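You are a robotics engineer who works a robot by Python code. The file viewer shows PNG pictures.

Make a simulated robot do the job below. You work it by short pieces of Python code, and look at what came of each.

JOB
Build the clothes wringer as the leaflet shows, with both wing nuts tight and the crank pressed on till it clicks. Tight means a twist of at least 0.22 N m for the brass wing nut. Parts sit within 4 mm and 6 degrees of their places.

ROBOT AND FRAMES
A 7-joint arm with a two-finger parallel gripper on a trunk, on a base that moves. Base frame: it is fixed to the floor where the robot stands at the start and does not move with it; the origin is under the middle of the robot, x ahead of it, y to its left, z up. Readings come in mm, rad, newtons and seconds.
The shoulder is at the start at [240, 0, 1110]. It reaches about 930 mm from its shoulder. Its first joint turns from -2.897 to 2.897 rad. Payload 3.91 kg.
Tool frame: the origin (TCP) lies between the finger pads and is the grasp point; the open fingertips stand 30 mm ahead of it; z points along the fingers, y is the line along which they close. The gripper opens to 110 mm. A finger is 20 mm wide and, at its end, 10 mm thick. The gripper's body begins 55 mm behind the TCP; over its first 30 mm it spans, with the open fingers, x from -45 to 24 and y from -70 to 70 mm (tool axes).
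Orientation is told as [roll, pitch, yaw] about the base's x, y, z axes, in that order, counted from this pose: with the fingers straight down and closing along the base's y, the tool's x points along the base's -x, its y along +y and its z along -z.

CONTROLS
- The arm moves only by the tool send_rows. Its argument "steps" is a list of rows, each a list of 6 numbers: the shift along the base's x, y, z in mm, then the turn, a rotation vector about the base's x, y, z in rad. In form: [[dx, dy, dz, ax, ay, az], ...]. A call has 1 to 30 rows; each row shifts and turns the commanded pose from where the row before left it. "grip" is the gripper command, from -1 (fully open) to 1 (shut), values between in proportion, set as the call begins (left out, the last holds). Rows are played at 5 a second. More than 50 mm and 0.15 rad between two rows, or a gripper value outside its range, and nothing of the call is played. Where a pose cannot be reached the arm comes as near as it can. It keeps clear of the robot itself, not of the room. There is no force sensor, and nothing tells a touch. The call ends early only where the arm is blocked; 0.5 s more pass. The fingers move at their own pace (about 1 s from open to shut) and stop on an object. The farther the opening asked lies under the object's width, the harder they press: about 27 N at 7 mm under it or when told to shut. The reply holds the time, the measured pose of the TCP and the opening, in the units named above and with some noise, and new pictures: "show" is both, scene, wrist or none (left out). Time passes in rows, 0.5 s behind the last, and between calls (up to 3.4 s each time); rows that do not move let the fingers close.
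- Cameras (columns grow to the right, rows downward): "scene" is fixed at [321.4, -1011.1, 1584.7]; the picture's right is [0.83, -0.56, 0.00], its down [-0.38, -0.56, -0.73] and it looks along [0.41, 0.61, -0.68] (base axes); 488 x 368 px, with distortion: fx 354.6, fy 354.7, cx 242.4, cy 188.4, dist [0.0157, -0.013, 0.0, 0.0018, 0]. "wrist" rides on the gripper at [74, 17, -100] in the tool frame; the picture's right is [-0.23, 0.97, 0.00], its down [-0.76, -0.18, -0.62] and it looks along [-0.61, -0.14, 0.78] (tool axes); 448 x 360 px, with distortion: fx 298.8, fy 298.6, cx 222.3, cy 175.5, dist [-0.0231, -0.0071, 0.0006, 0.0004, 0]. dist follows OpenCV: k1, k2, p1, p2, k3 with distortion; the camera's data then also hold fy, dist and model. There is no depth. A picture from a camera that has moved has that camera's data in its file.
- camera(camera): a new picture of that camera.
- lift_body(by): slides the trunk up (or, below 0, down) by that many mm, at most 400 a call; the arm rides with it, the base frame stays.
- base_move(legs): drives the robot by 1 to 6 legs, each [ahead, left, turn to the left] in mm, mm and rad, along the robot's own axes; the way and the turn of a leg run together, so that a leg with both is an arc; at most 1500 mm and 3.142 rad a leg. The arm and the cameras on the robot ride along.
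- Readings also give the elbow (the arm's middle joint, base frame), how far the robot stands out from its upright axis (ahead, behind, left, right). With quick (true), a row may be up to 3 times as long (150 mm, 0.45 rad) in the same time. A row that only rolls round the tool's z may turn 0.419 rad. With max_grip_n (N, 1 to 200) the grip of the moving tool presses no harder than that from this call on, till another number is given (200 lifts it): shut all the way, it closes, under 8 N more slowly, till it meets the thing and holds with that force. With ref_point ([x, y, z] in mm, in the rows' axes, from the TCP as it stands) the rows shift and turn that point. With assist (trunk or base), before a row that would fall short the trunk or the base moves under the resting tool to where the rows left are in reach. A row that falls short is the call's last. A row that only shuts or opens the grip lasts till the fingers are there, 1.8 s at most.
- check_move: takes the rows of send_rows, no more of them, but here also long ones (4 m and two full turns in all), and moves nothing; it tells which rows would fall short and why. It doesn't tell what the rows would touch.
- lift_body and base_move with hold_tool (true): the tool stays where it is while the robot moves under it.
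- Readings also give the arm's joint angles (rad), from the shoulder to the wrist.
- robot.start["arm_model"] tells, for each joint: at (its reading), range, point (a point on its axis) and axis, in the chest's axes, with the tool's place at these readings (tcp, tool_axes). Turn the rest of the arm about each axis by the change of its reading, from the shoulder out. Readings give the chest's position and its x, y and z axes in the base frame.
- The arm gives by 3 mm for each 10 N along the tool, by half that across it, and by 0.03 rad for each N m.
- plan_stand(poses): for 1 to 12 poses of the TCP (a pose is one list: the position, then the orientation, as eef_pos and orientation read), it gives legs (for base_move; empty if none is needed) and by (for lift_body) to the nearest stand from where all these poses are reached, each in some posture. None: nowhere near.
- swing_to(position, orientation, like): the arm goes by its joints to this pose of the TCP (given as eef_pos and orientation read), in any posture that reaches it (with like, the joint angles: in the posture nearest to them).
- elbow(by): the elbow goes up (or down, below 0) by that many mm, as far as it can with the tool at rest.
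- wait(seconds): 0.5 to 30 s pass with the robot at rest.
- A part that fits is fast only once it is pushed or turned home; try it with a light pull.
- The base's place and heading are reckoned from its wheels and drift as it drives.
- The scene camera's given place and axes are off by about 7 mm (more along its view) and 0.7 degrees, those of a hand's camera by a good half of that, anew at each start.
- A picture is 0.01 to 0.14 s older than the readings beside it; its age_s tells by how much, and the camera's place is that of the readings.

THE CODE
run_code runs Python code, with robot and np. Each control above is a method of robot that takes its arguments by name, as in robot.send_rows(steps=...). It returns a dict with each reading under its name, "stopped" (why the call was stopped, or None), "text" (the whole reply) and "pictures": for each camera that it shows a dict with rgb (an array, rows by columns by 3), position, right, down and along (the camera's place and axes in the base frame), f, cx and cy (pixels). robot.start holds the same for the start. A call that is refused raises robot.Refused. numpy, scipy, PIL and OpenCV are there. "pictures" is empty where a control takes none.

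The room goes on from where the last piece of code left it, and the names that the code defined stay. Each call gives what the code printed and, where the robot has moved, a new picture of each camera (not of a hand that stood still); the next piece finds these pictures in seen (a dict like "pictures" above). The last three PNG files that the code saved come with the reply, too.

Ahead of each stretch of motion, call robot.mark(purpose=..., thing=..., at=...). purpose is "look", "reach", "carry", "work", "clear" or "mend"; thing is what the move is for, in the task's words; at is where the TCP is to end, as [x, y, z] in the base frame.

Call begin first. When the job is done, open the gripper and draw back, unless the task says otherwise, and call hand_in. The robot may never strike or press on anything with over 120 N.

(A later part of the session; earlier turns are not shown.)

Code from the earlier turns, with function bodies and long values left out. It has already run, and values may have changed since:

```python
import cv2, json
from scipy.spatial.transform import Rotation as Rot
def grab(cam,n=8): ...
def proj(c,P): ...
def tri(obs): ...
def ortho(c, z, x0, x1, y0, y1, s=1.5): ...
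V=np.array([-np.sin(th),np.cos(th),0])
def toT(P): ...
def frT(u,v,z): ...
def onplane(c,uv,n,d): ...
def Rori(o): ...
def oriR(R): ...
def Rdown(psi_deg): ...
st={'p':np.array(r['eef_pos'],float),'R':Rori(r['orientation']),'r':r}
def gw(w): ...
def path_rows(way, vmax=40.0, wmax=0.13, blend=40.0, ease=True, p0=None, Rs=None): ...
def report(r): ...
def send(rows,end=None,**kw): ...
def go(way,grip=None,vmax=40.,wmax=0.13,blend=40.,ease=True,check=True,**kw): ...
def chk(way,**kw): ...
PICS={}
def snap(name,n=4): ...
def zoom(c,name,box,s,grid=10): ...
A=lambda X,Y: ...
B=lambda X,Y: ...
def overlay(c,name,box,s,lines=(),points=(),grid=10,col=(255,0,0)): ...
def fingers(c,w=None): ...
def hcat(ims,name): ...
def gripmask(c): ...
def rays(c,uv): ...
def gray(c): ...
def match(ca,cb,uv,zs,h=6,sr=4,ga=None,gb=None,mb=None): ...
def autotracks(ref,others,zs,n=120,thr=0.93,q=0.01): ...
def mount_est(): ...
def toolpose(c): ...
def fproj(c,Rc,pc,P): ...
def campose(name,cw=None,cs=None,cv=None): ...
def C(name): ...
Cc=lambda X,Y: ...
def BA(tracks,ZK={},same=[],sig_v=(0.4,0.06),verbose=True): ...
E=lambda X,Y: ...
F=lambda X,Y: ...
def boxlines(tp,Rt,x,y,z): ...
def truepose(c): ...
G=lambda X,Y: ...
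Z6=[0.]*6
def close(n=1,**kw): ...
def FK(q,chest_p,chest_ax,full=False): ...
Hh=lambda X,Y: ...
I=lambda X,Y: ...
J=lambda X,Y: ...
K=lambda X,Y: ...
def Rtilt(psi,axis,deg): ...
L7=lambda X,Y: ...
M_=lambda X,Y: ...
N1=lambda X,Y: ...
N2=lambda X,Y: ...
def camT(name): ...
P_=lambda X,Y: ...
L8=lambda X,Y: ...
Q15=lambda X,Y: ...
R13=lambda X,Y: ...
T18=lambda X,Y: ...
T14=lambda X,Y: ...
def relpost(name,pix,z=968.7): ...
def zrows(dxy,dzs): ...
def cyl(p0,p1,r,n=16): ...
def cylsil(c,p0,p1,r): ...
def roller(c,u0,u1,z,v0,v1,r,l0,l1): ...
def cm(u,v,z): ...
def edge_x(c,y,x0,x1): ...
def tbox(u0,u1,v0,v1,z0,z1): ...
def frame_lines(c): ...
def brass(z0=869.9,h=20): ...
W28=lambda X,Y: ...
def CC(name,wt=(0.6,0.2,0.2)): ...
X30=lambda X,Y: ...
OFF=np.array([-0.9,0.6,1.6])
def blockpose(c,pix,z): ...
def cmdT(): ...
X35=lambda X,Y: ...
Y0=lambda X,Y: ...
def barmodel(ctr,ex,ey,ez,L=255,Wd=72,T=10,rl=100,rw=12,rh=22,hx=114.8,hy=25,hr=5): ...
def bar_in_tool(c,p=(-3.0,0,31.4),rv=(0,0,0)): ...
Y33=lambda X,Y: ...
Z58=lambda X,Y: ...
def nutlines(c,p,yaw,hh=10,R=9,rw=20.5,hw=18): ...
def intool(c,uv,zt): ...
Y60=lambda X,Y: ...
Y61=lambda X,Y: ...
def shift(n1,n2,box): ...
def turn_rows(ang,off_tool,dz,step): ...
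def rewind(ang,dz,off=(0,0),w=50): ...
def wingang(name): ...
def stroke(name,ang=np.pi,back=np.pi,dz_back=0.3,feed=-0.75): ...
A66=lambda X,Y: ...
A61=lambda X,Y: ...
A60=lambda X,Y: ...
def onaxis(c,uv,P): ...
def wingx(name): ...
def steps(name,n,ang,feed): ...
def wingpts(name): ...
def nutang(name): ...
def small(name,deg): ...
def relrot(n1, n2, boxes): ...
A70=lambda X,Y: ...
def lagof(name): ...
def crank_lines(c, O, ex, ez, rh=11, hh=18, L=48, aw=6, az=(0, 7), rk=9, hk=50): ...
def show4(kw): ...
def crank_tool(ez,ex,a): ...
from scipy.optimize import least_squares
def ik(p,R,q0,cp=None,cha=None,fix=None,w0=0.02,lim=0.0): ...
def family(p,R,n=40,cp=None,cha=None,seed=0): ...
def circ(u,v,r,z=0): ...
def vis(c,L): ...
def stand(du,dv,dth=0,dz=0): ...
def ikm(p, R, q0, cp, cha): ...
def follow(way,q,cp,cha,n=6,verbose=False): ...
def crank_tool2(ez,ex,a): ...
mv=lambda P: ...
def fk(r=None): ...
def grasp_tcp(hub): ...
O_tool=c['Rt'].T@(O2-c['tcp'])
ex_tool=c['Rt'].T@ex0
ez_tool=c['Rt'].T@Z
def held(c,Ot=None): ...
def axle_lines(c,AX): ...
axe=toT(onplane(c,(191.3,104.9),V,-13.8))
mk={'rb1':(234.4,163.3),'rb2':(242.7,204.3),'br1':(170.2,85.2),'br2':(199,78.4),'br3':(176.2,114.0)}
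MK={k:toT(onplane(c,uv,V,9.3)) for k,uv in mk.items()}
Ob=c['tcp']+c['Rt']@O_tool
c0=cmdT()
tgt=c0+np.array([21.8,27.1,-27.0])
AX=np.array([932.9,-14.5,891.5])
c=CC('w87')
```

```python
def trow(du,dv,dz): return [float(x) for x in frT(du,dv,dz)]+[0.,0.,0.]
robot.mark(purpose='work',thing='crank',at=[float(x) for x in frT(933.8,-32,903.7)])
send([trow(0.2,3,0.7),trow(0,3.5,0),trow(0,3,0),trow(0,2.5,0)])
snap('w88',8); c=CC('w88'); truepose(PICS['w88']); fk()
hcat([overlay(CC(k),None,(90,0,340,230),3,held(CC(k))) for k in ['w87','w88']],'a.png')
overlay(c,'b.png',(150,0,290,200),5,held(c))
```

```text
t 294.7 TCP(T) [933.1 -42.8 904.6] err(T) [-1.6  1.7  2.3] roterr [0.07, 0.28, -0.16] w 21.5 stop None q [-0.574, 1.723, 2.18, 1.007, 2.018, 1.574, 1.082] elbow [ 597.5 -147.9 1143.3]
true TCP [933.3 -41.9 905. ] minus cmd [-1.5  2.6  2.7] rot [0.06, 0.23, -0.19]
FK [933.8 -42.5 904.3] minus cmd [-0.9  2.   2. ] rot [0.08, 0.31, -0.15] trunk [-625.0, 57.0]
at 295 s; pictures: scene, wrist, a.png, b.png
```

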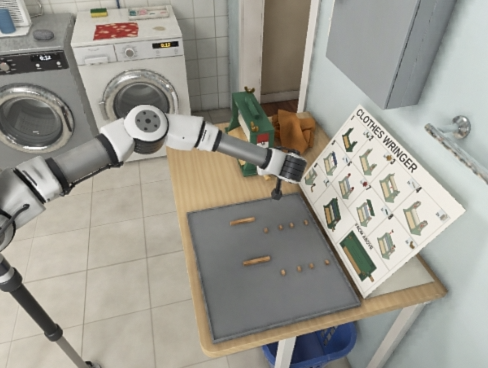

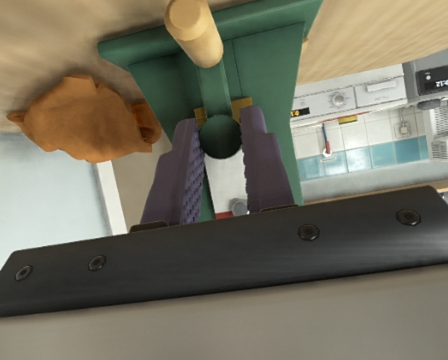

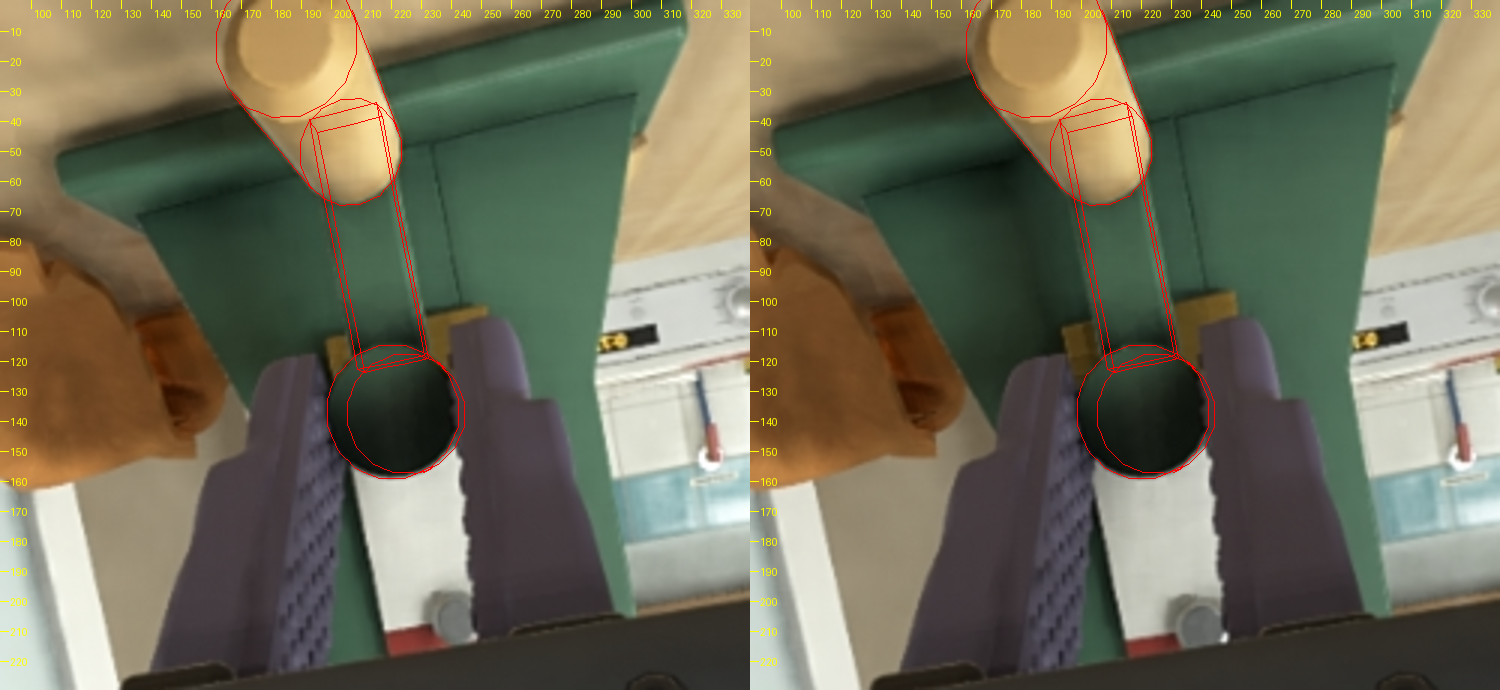

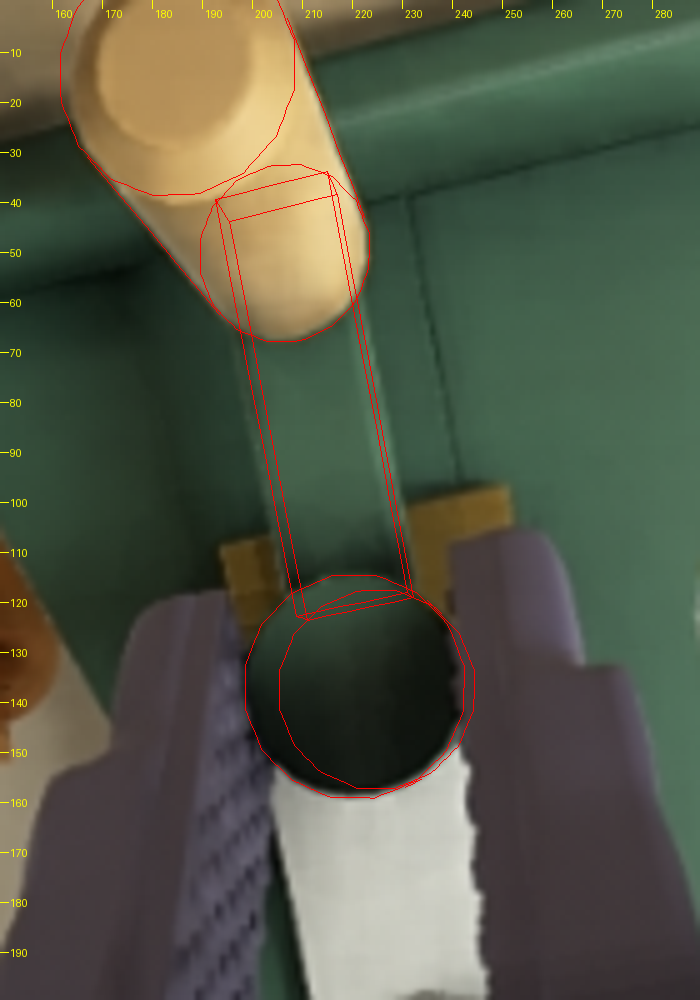

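```python
cref=CC('w87')
FE=[((135.2,71.5),14.2,7),((301.5,30.8),14.2,7),((233.3,47.8),14.2,6),((197.9,112.2),9.3,4),((250,100.8),9.3,4),((217.7,210.3),9.3,5),((109,53),-8.3,8)]
BG=[(335,95),(385,92),(330,135),(400,125)]
def feat_track(name,verbose=True):
    c=CC(name); g0=gray(cref).astype(np.float32); g1=gray(c).astype(np.float32); obs=[]
    for it in range(2):
        obs=[]
        for uv,v,hw in FE+[(b,1500.,14) for b in BG]:
            P=onplane(cref,uv,V,v); q=proj(c,P)[0]
            if not(hw+6<q[0]<448-hw-6 and hw+6<q[1]<360): continue
            m=4; S=4; gx,gy=np.meshgrid(np.arange(-hw*S,hw*S+1)/S,np.arange(-hw*S,hw*S+1)/S)
            # local affine from this picture to the reference
            f=lambda w:proj(cref,onplane(c,w,V,v))[0]
            a0=f(q); J=np.stack([f(q+[1,0])-a0,f(q+[0,1])-a0],1)
            T=cv2.remap(g0,(a0[0]+J[0,0]*gx+J[0,1]*gy).astype(np.float32),(a0[1]+J[1,0]*gx+J[1,1]*gy).astype(np.float32),cv2.INTER_CUBIC)
            GX,GY=np.meshgrid(np.arange(-(hw+m)*S,(hw+m)*S+1)/S,np.arange(-(hw+m)*S,(hw+m)*S+1)/S)
            I=cv2.remap(g1,(q[0]+GX).astype(np.float32),(q[1]+GY).astype(np.float32),cv2.INTER_CUBIC)
            res=cv2.matchTemplate(I,T,cv2.TM_CCOEFF_NORMED); _,mx,_,(x,y)=cv2.minMaxLoc(res)
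            if mx>0.8: obs.append((P,q+np.array([x/S-m,y/S-m]),mx))
        def mkc(x):
            d=dict(c); Rr=Rot.from_rotvec(x[3:]).as_matrix(); d['tcp']=c['tcp']+x[:3]; d['position']=d['tcp']+Rr@(c['position']-c['tcp']); d['Rt']=Rr@c['Rt']
            for k in ('right','down','along'): d[k]=Rr@c[k]
            return d
        sol=least_squares(lambda x:np.concatenate([(proj(mkc(x),np.array([o[0] for o in obs]))-np.array([o[1] for o in obs])).ravel(),x[3:]*30]),np.zeros(6),loss='soft_l1',f_scale=0.4,x_scale=[1,1,1,.005,.005,.005]); c=mkc(sol.x)
    if verbose: print(name,'n',len(obs),'rms',round(float(np.sqrt(np.mean(sol.fun[:-3]**2))),2),'bore face',toT(c['tcp']+c['Rt']@O_tool),'tcp',toT(c['tcp']),'minus cmd',toT(c['tcp']-c['cmd_p']),'ez',np.round(np.degrees(toT(c['Rt']@ez_tool)[[0,2]]),2).tolist())
    return c
for k in ['w87','w88']: feat_track(k)
print(shift('w87','w88',(170,10,215,60)),shift('w87','w88',(204,118,238,150)))
```

```text
w87 n 11 rms 0.0 bore face [933.4 -22.3 890.9] tcp [933.7 -55.8 903. ] minus cmd [-0.8  0.7  1.4] ez [-0.05, -0.1]
w88 n 11 rms 0.3 bore face [933.5  -9.3 892. ] tcp [933.9 -42.8 904.1] minus cmd [-0.9  1.7  1.8] ez [-0.04, -0.1]
[-0.36, 0.25, 0.97] [0.21, -0.11, 0.99]
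at 295 s; pictures: none, as the robot has not moved
```

```python
def status(name):
    snap(name,6); c=feat_track(name); fk()
    print('  crank in hand: handle',shift('w87',name,(170,10,215,60)),'hub',shift('w87',name,(196,112,238,162)),'w',PICS[name]['w'])
    return c
send([trow(0,3,0),trow(0,3,0),trow(0,3,0)])
c=status('w89')
overlay(c,'b.png',(90,0,340,230),4,held(c))
```

```text
t 295.8 TCP(T) [933.7 -33.6 903.8] err(T) [-1.   1.9  1.5] roterr [0.07, 0.34, -0.06] w 21.5 stop None q [-0.579, 1.719, 2.183, 0.993, 2.019, 1.56, 1.094] elbow [ 599.4 -148.1 1143.2]
w89 n 11 rms 0.22 bore face [934.   -0.7 892.1] tcp [934.3 -34.3 904.2] minus cmd [-0.4  1.2  1.9] ez [0.03, -0.1]
FK [934.5 -35.  903.1] minus cmd [-0.2  0.5  0.7] rot [-0.06, 0.33, -0.18] trunk [-625.0, 57.0]
  crank in hand: handle [-0.28, 0.25, 0.98] hub [-0.08, 0.12, 0.95] w 21.5
at 296 s; pictures: scene, wrist, b.png
```

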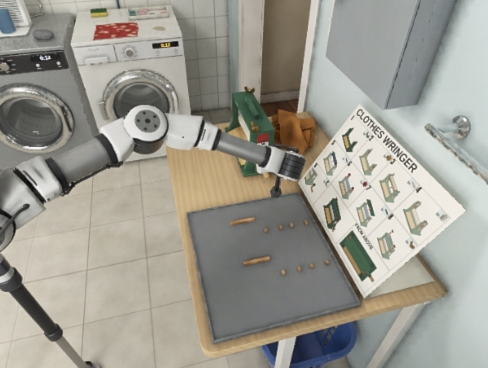

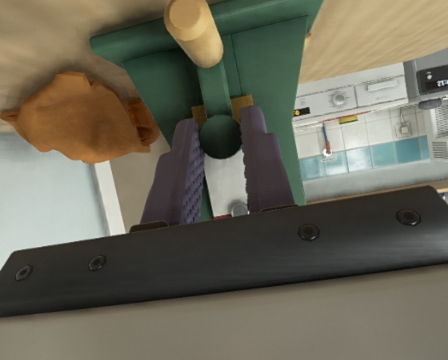

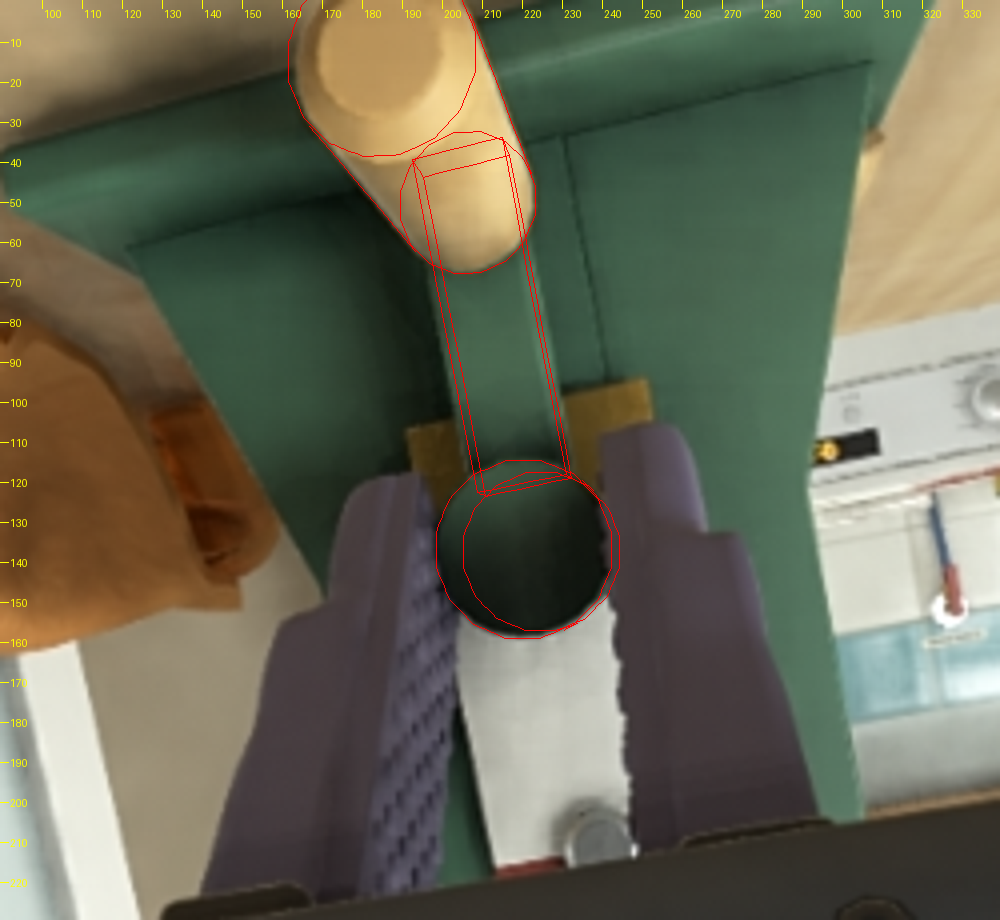

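```python
send([trow(0,2.5,0),trow(0,2.5,0)])
c=status('w90')
overlay(c,'b.png',(90,0,340,230),4,held(c))
```

```text
t 296.6 TCP(T) [932.2 -31.7 903.2] err(T) [-2.5 -1.2  0.9] roterr [-0.05, 0.34, -0.18] w 21.5 stop None q [-0.585, 1.719, 2.183, 0.99, 2.018, 1.557, 1.1] elbow [ 599.3 -146.1 1141.1]
w90 n 11 rms 0.21 bore face [933.8   1.8 891.6] tcp [934.2 -31.7 903.9] minus cmd [-0.6 -1.2  1.6] ez [0.05, 0.05]
FK [933.4 -30.4 903.3] minus cmd [-1.4  0.1  1. ] rot [-0.15, 0.45, 0.01] trunk [-625.0, 57.0]
  crank in hand: handle [-0.28, 0.28, 0.98] hub [-0.05, 0.15, 0.94] w 21.5
at 297 s; pictures: scene, wrist, b.png
```

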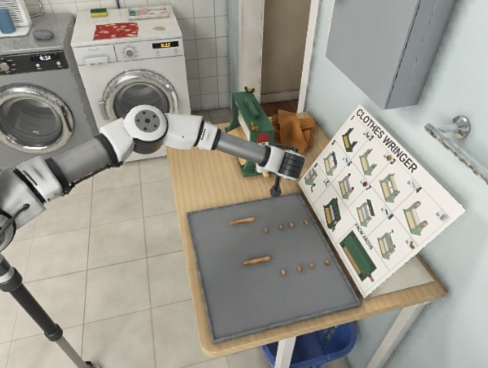

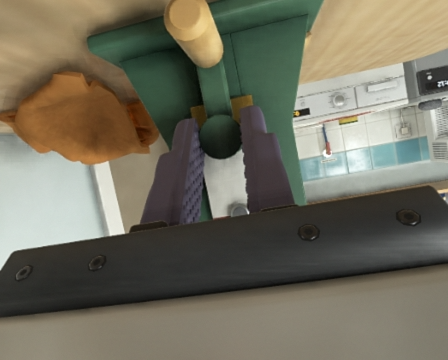

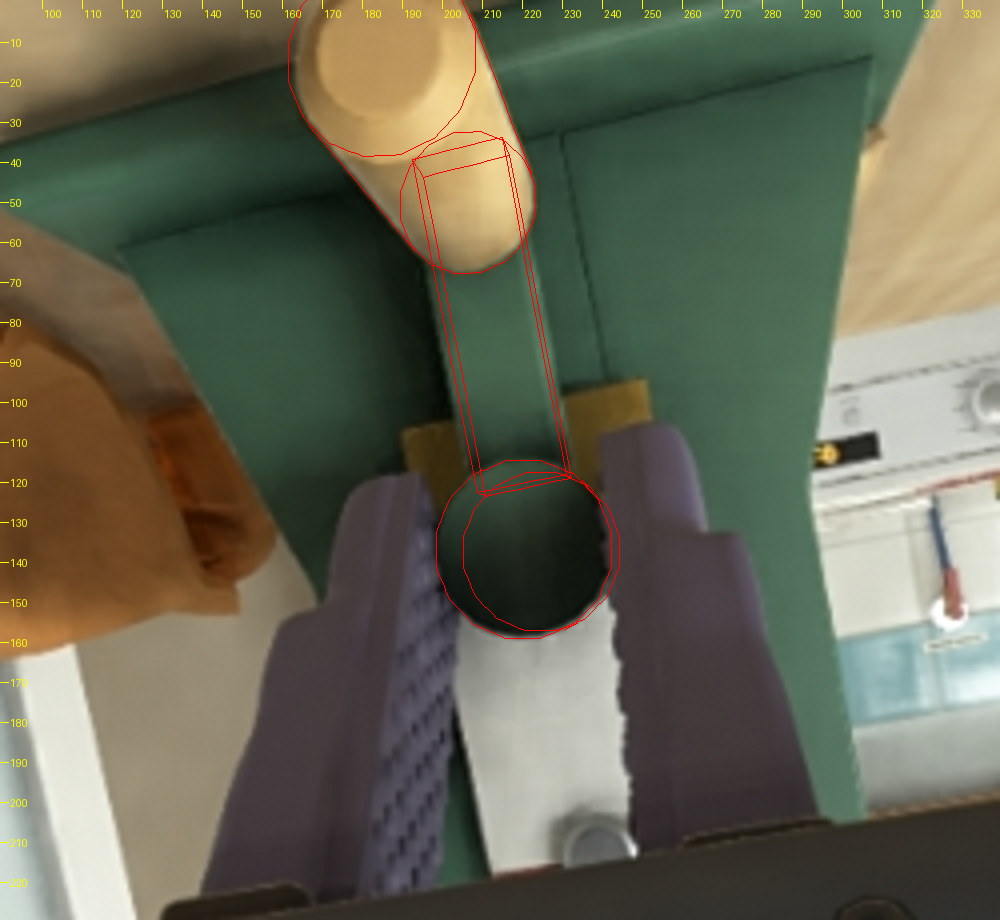

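```python
send([trow(0,1.5,-0.3),trow(0,1.5,-0.3)])
c=status('w91')
print('cloth',shift('w90','w91',(20,85,100,150)),'frame L',shift('w90','w91',(95,35,135,70)),'frame R',shift('w90','w91',(290,10,318,40)))
s=grab('scene',4); s.pop('all'); PICS['s91']=s; print('scene frame',shift('s86','s91',(232,95,268,128)))
overlay(c,'b.png',(70,0,340,230),4,held(c))
```

```text
t 297.2 TCP(T) [933.8 -29.8 903.2] err(T) [-1.  -2.3  1.5] roterr [-0.05, 0.28, -0.22] w 21.5 stop None q [-0.585, 1.717, 2.185, 0.984, 2.021, 1.552, 1.103] elbow [ 602.1 -146.8 1143. ]
w91 n 10 rms 0.26 bore face [933.9   4.3 891.7] tcp [934.3 -29.2 903.9] minus cmd [-0.5 -1.7  2.2] ez [0.04, -0.06]
FK [934.1 -28.1 903.1] minus cmd [-0.6 -0.6  1.3] rot [-0.03, 0.38, -0.07] trunk [-625.0, 57.0]
  crank in hand: handle [-0.34, 0.33, 0.98] hub [-0.0, 0.17, 0.94] w 21.5
cloth [-2.25, -0.78, 0.98] frame L [-2.4, -1.68, 0.98] frame R [1.11, -1.85, 0.99]
scene frame [0.01, 0.01, 1.0]
at 297 s; pictures: scene, wrist, b.png
```

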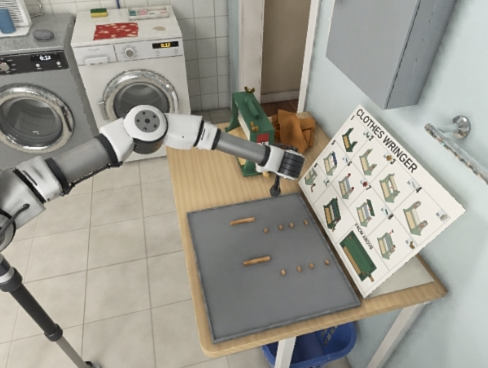

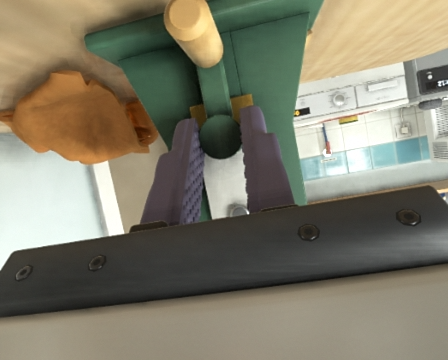

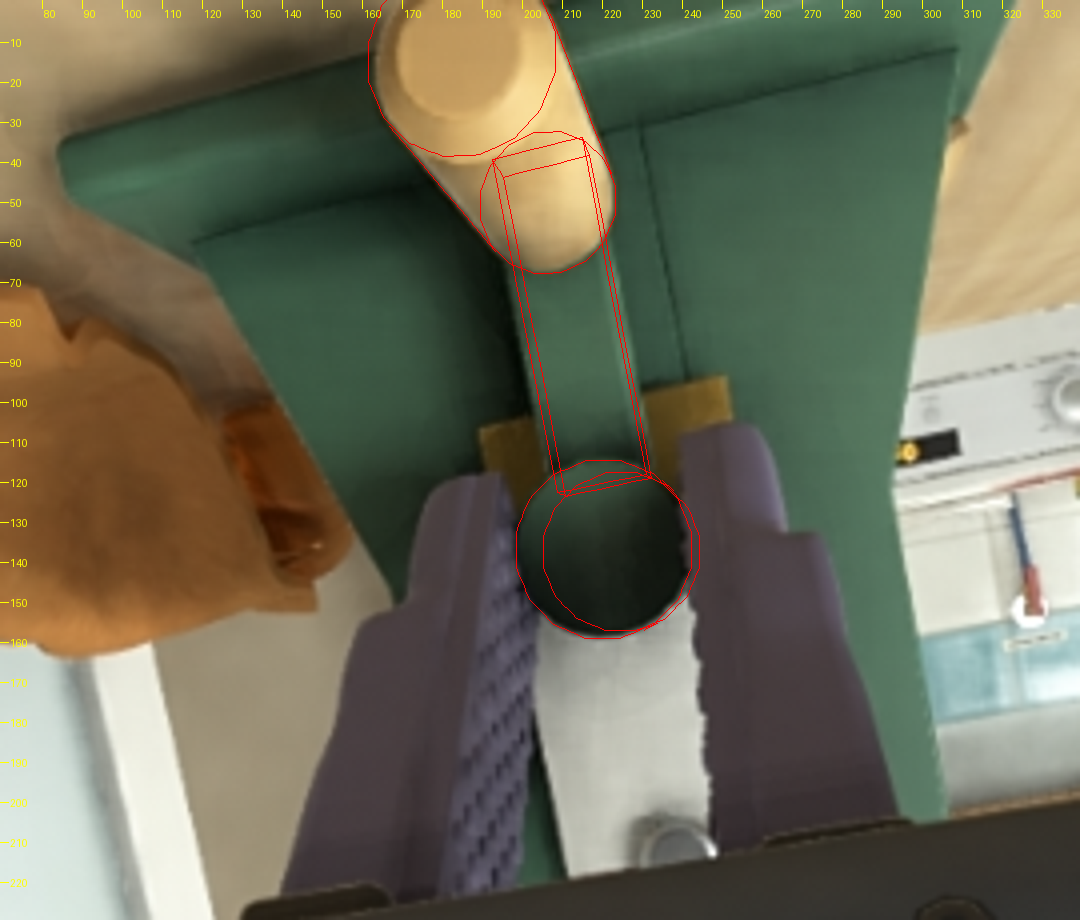

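```python
send([trow(0,1.5,-0.3),trow(0,1.5,-0.3)])
c=status('w92')
s=grab('scene',4); s.pop('all'); PICS['s92']=s; print('scene frame',shift('s86','s92',(232,95,268,128)))
overlay(c,'b.png',(70,0,340,230),4,held(c))
```

```text
t 297.8 TCP(T) [933.8 -29.6 903.2] err(T) [-0.9 -5.1  2.1] roterr [-0.05, 0.34, -0.12] w 21.5 stop None q [-0.585, 1.716, 2.185, 0.979, 2.021, 1.55, 1.105] elbow [ 602.1 -146.8 1143. ]
w92 n 10 rms 0.24 bore face [934.    4.6 891.7] tcp [934.4 -28.9 903.9] minus cmd [-0.4 -4.4  2.8] ez [0.07, -0.03]
FK [934.5 -26.7 902.2] minus cmd [-0.3 -2.2  1. ] rot [-0.05, 0.32, 0.02] trunk [-625.0, 57.0]
  crank in hand: handle [-0.31, 0.29, 0.98] hub [-0.03, 0.16, 0.94] w 21.5
scene frame [0.01, 0.01, 1.0]
at 298 s; pictures: scene, wrist, b.png
```

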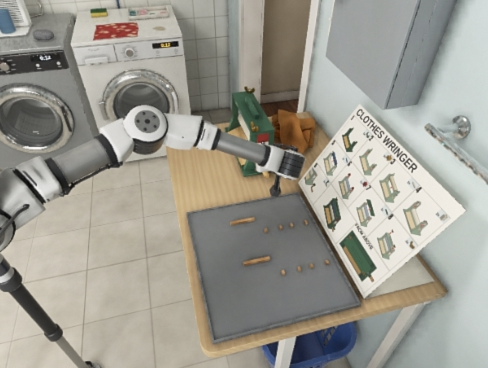

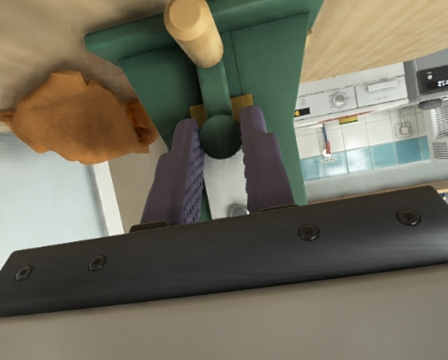

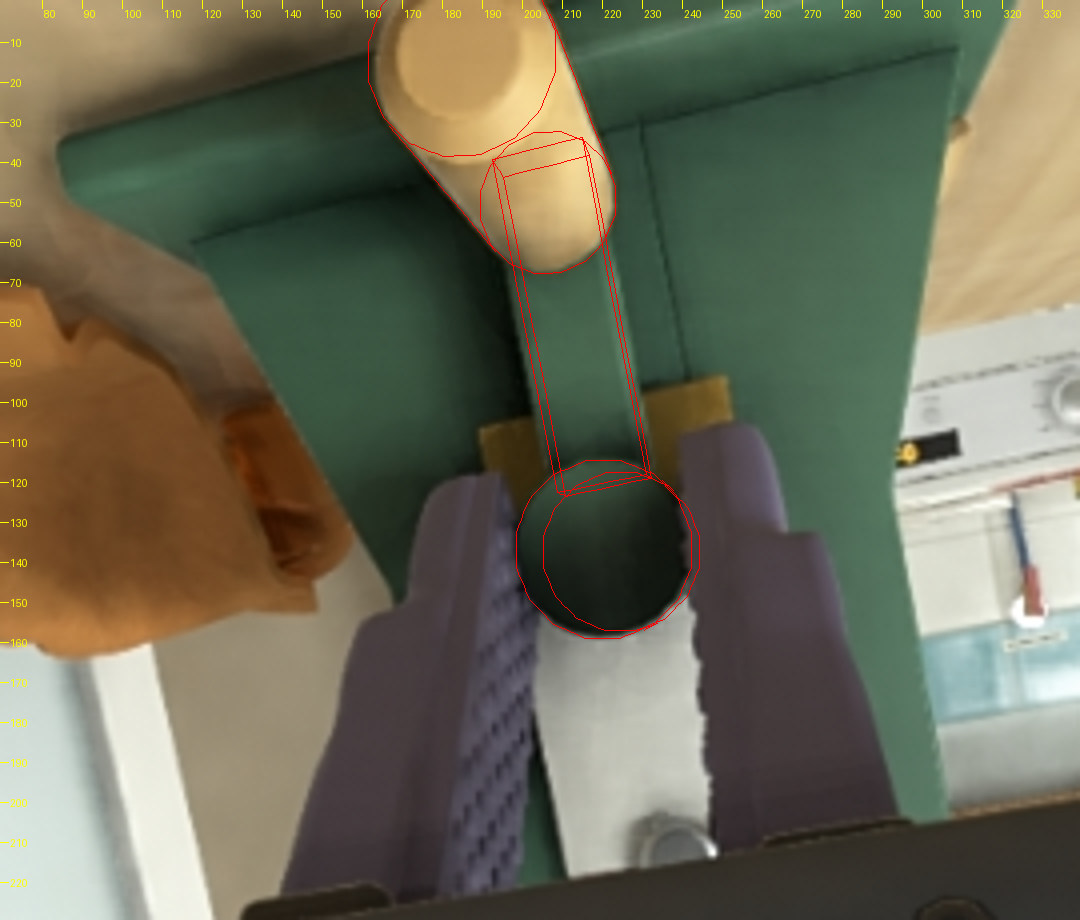

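```python
send([trow(0,2.5,-0.5)])
c=status('w93')
s=grab('scene',4); s.pop('all'); PICS['s93']=s; print('scene frame',shift('s86','s93',(232,95,268,128)))
```

```text
t 298.2 TCP(T) [933.9 -29.6 903.3] err(T) [-0.8 -7.6  2.7] roterr [-0.05, 0.41, -0.08] w 21.3 stop None q [-0.585, 1.717, 2.185, 0.981, 2.019, 1.548, 1.107] elbow [ 602.1 -146.8 1143. ]
w93 n 10 rms 0.21 bore face [933.9   4.4 891.7] tcp [934.3 -29.1 903.9] minus cmd [-0.5 -7.1  3.3] ez [-0.05, 0.02]
FK [934.8 -27.6 902. ] minus cmd [ 0.  -5.6  1.3] rot [-0.2, 0.4, -0.18] trunk [-625.0, 57.0]
  crank in hand: handle [-0.39, 0.33, 0.98] hub [-0.04, 0.15, 0.94] w 21.3
scene frame [0.01, 0.01, 1.0]
at 298 s; pictures: scene, wrist
```

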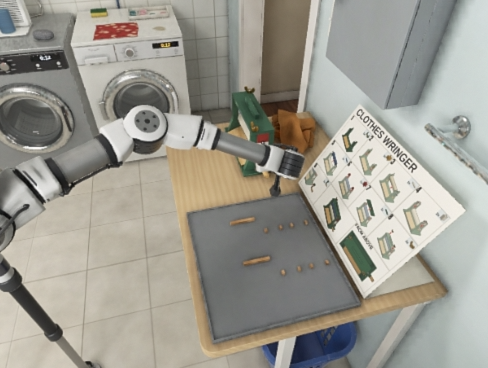

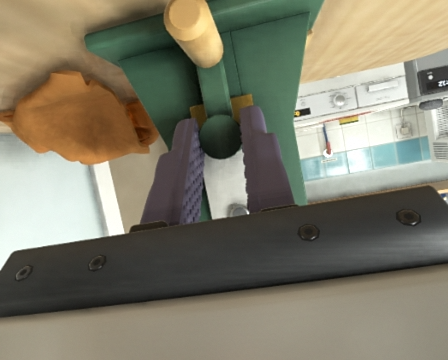

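```python
print(cmdT())
send([trow(0,-4,0.8),trow(0,-4,0.9),trow(0,-2,0.3),trow(0,-1.4,0.2)])
print(cmdT()); c=status('w94')
```

```text
[934.8 -22.  900.6]
t 299.4 TCP(T) [932.1 -30.  904. ] err(T) [-2.6  3.4  1.2] roterr [-0.05, 0.31, -0.28] w 21.2 stop None q [-0.588, 1.723, 2.185, 0.998, 2.019, 1.553, 1.096] elbow [ 599.8 -144.3 1143. ]
[934.8 -33.4 902.8]
w94 n 10 rms 0.23 bore face [933.    3.1 891.7] tcp [933.2 -30.4 903.9] minus cmd [-1.5  3.   1. ] ez [-0.16, -0.08]
FK [933.4 -30.2 903.9] minus cmd [-1.4  3.2  1.1] rot [-0.09, 0.26, -0.24] trunk [-625.0, 57.0]
  crank in hand: handle [-0.6, -0.32, 0.98] hub [-0.06, 0.15, 0.94] w 21.2
at 299 s; pictures: scene, wrist
```

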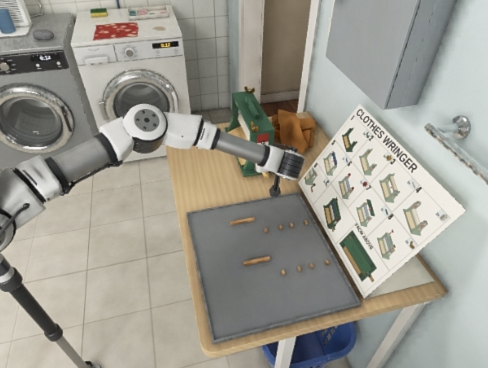

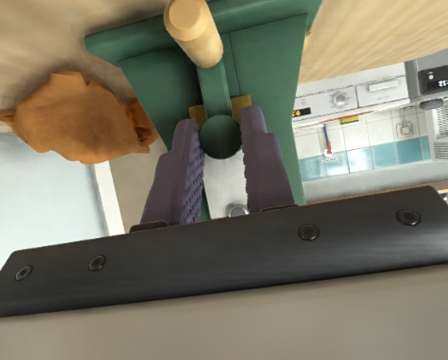

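```python
s=grab('scene',30); s.pop('all'); PICS['s94']=s
box=(222,85,280,150)
ims=[zoom(PICS[k],None,box,6) for k in ['s83','s86','s93','s94']]
hcat(ims,'a.png')
def dif(a,b):
    A=PICS[a]['rgb'].astype(float);B=PICS[b]['rgb'].astype(float); g=A[90:130,170:220].mean()/B[90:130,170:220].mean()
    return np.clip(128+4*(B*g-A),0,255).astype(np.uint8)
hcat([zoom(dif(a,b),None,box,6) for a,b in [('s83','s86'),('s86','s91'),('s86','s93'),('s93','s94')]],'b.png')
c=C('s94'); print(proj(c,frT(914,237,893)),proj(c,frT(914,241,893)),proj(c,frT(914,32,893)),proj(c,frT(914,36,893)))
```

```text
[[237.6 116.8]] [[237.3 116.2]] [[253.5 149.7]] [[253.1 149. ]]
at 299 s; pictures: a.png, b.png
```

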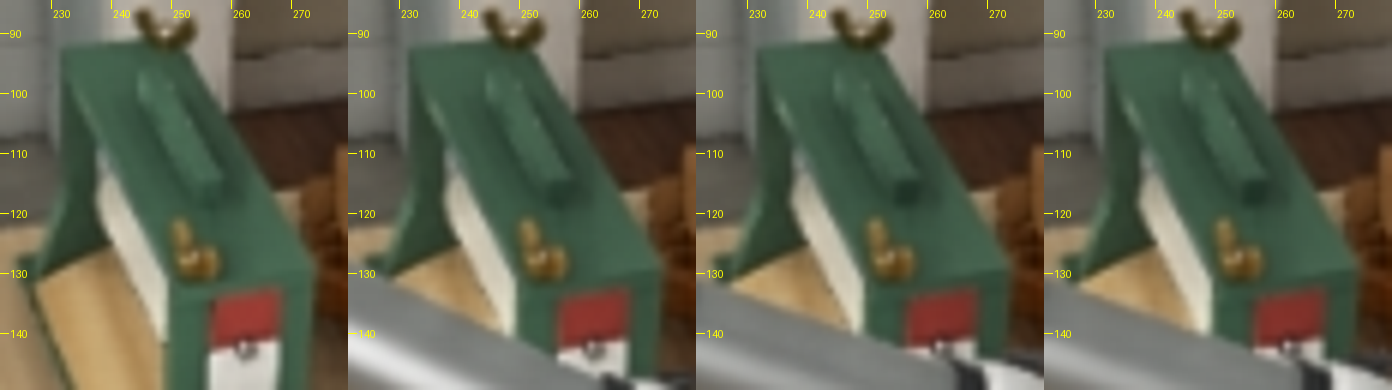

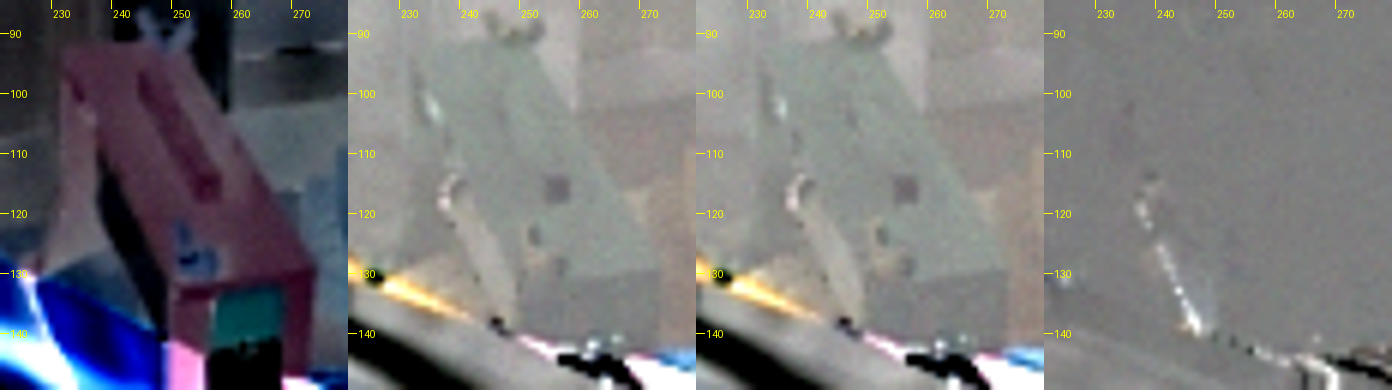

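```python
send([trow(0.5,-1.8,0.1),trow(0.3,-1.7,0.1)])
print(cmdT()); c=status('w95')
s=grab('scene',30); s.pop('all'); PICS['s95']=s
box=(228,100,258,145)
hcat([zoom(dif(a,b),None,box,10) for a,b in [('s86','s93'),('s93','s94'),('s94','s95'),('s93','s95'),('s86','s95')]],'b.png')
```

```text
t 300.2 TCP(T) [933.7 -34.7 902.4] err(T) [-1.8  2.2 -0.6] roterr [0.07, 0.34, -0.06] w 21.2 stop None q [-0.579, 1.721, 2.185, 0.993, 2.018, 1.56, 1.093] elbow [ 600.4 -149.5 1146.6]
[935.6 -36.9 903. ]
w95 n 11 rms 0.27 bore face [933.8  -0.4 891.7] tcp [934.2 -34.  903.8] minus cmd [-1.3  2.9  0.8] ez [0.06, -0.11]
FK [934.5 -34.4 904. ] minus cmd [-1.1  2.5  1. ] rot [0.05, 0.26, -0.11] trunk [-625.0, 57.0]
  crank in hand: handle [-0.52, -0.39, 0.97] hub [-0.08, 0.14, 0.95] w 21.2
at 300 s; pictures: scene, wrist, b.png
```

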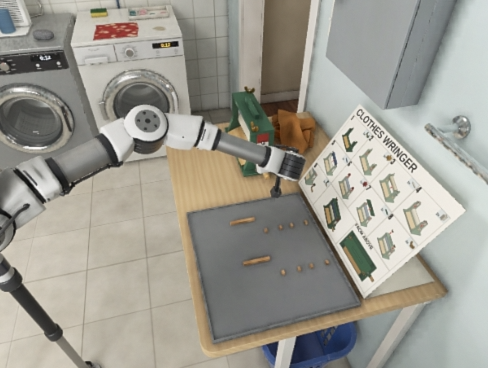

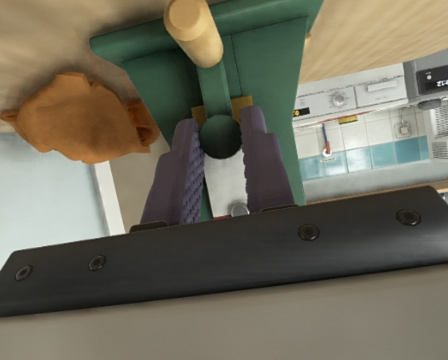

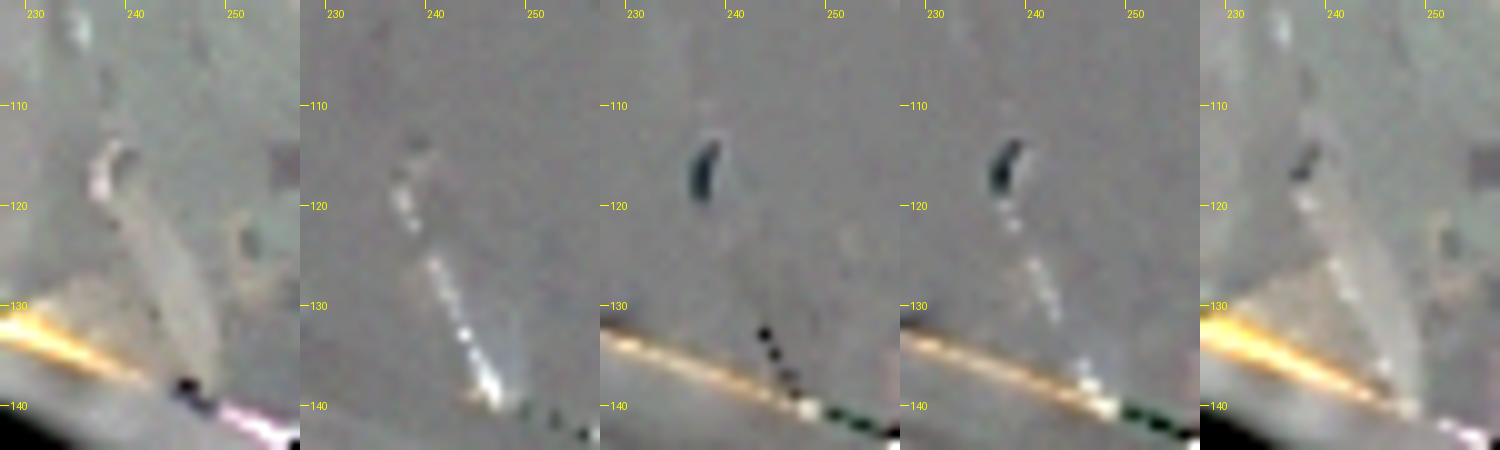

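```python
send([trow(0,-2.0,0.3)])
print(cmdT()); c=status('w96')
s=grab('scene',30); s.pop('all'); PICS['s96']=s
hcat([zoom(dif(a,b),None,box,10) for a,b in [('s94','s95'),('s95','s96'),('s86','s96')]],'b.png')
```

```text
t 300.5 TCP(T) [933.7 -34.7 902.4] err(T) [-1.8  4.2 -0.9] roterr [0.07, 0.34, -0.06] w 21.2 stop None q [-0.579, 1.721, 2.185, 0.993, 2.018, 1.56, 1.093] elbow [ 600.4 -149.5 1146.6]
[935.6 -38.9 903.3]
w96 n 11 rms 0.21 bore face [933.9  -0.4 891.7] tcp [934.3 -33.9 903.8] minus cmd [-1.3  5.   0.5] ez [0.07, -0.12]
FK [934.5 -34.4 904. ] minus cmd [-1.1  4.5  0.7] rot [0.05, 0.26, -0.11] trunk [-625.0, 57.0]
  crank in hand: handle [-0.57, -0.34, 0.97] hub [-0.08, 0.14, 0.95] w 21.2
at 301 s; pictures: scene, wrist, b.png
```

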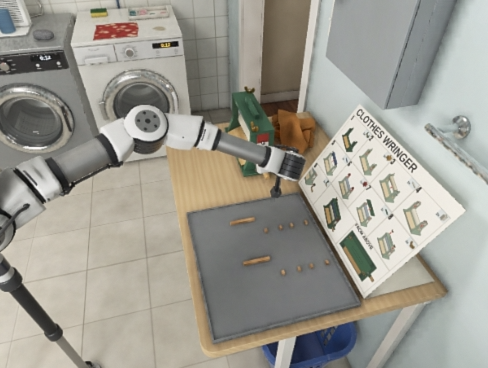

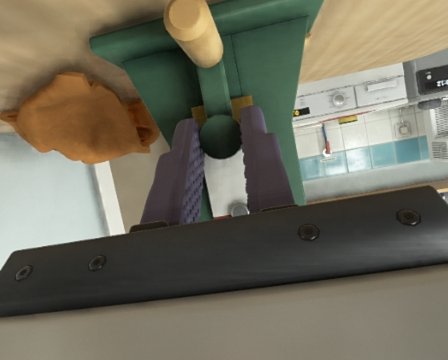

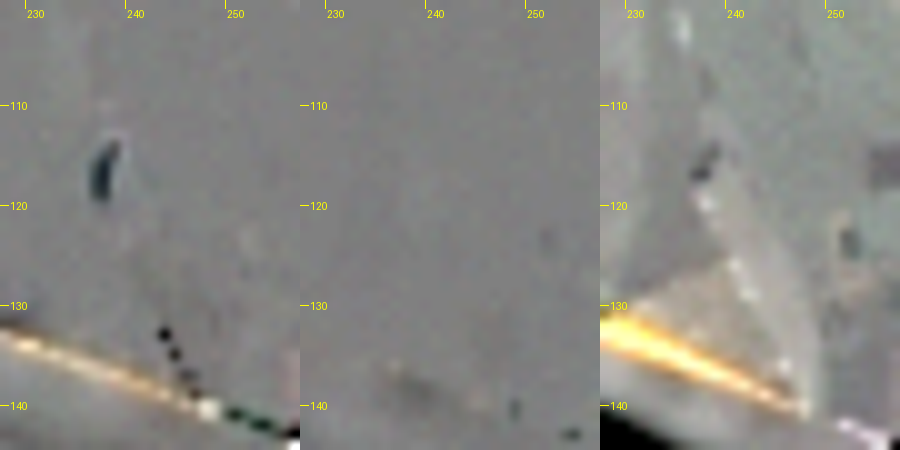

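```python
send([trow(-0.2,4,-0.5),trow(-0.3,2.5,-0.3),trow(-0.1,2.0,-0.2)])
print(cmdT()); c=status('w97')
```

```text
t 301.5 TCP(T) [934.  -29.8 903.4] err(T) [-1.   0.6  1.1] roterr [0.07, 0.34, -0.12] w 21.2 stop None q [-0.583, 1.721, 2.187, 0.988, 2.019, 1.553, 1.1] elbow [ 598.1 -143.5 1140.4]
[935.  -30.4 902.3]
w97 n 10 rms 0.22 bore face [934.    3.3 891.9] tcp [934.3 -30.2 904. ] minus cmd [-0.6  0.2  1.7] ez [-0.0, -0.07]
FK [934.6 -29.9 904.4] minus cmd [-0.4  0.5  2.1] rot [0.07, 0.29, -0.17] trunk [-625.0, 57.0]
  crank in hand: handle [-0.52, -0.35, 0.98] hub [-0.03, 0.17, 0.94] w 21.2
at 302 s; pictures: scene, wrist
```

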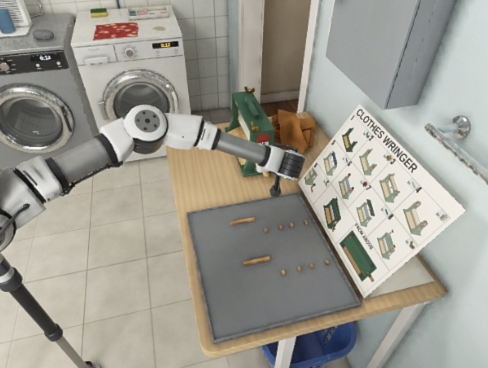

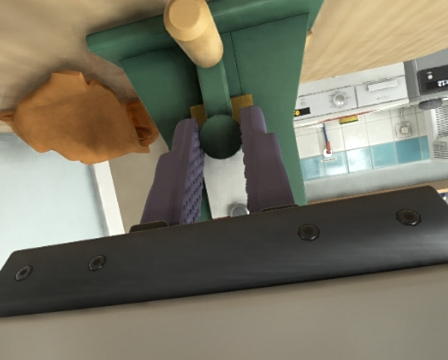

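```python
c0=cmdT(); Rfin=Rot.from_rotvec([0,0,np.radians(-28)]).as_matrix()@st['R']
way=[(tuple(c0+np.array([0,-42,27])),None),((790,-150,985),Rfin)]
chk(way,vmax=30,wmax=0.12,blend=25)
robot.mark(purpose='clear',thing='crank',at=[float(x) for x in frT(790,-150,985)])
send([Z6],grip=gw(50)); snap('w98',4)
go(way,vmax=30,wmax=0.12,blend=25,grip=gw(80))
snap('w99',8); s=grab('scene',12); s.pop('all'); PICS['s99']=s
zoom(PICS['w99'],'a.png',(0,0,448,260),3); zoom(s,'b.png',(205,75,325,200),8)
hcat([zoom(PICS[k],None,(120,0,320,200),3) for k in ['w97','w98']],'c.png')
```

```text
9 every row is in reach
t 302.5 TCP(T) [933.1 -28.4 904.2] err(T) [-1.9  2.   1.9] roterr [0.13, 0.34, -0.01] w 50.3 stop None q [-0.585, 1.721, 2.187, 0.986, 2.019, 1.553, 1.101] elbow [ 598.1 -143.5 1140.4]
t 304.8 TCP(T) [ 788.6 -148.   985.9] err(T) [-1.4  2.   0.9] roterr [0.44, 0.19, -0.03] w 80.1 stop None q [-1.025, 1.955, 1.85, 2.082, 2.203, 1.703, 0.969] elbow [ 489.8  -48.5 1234.6]
at 305 s; pictures: scene, wrist, a.png, b.png, c.png
```

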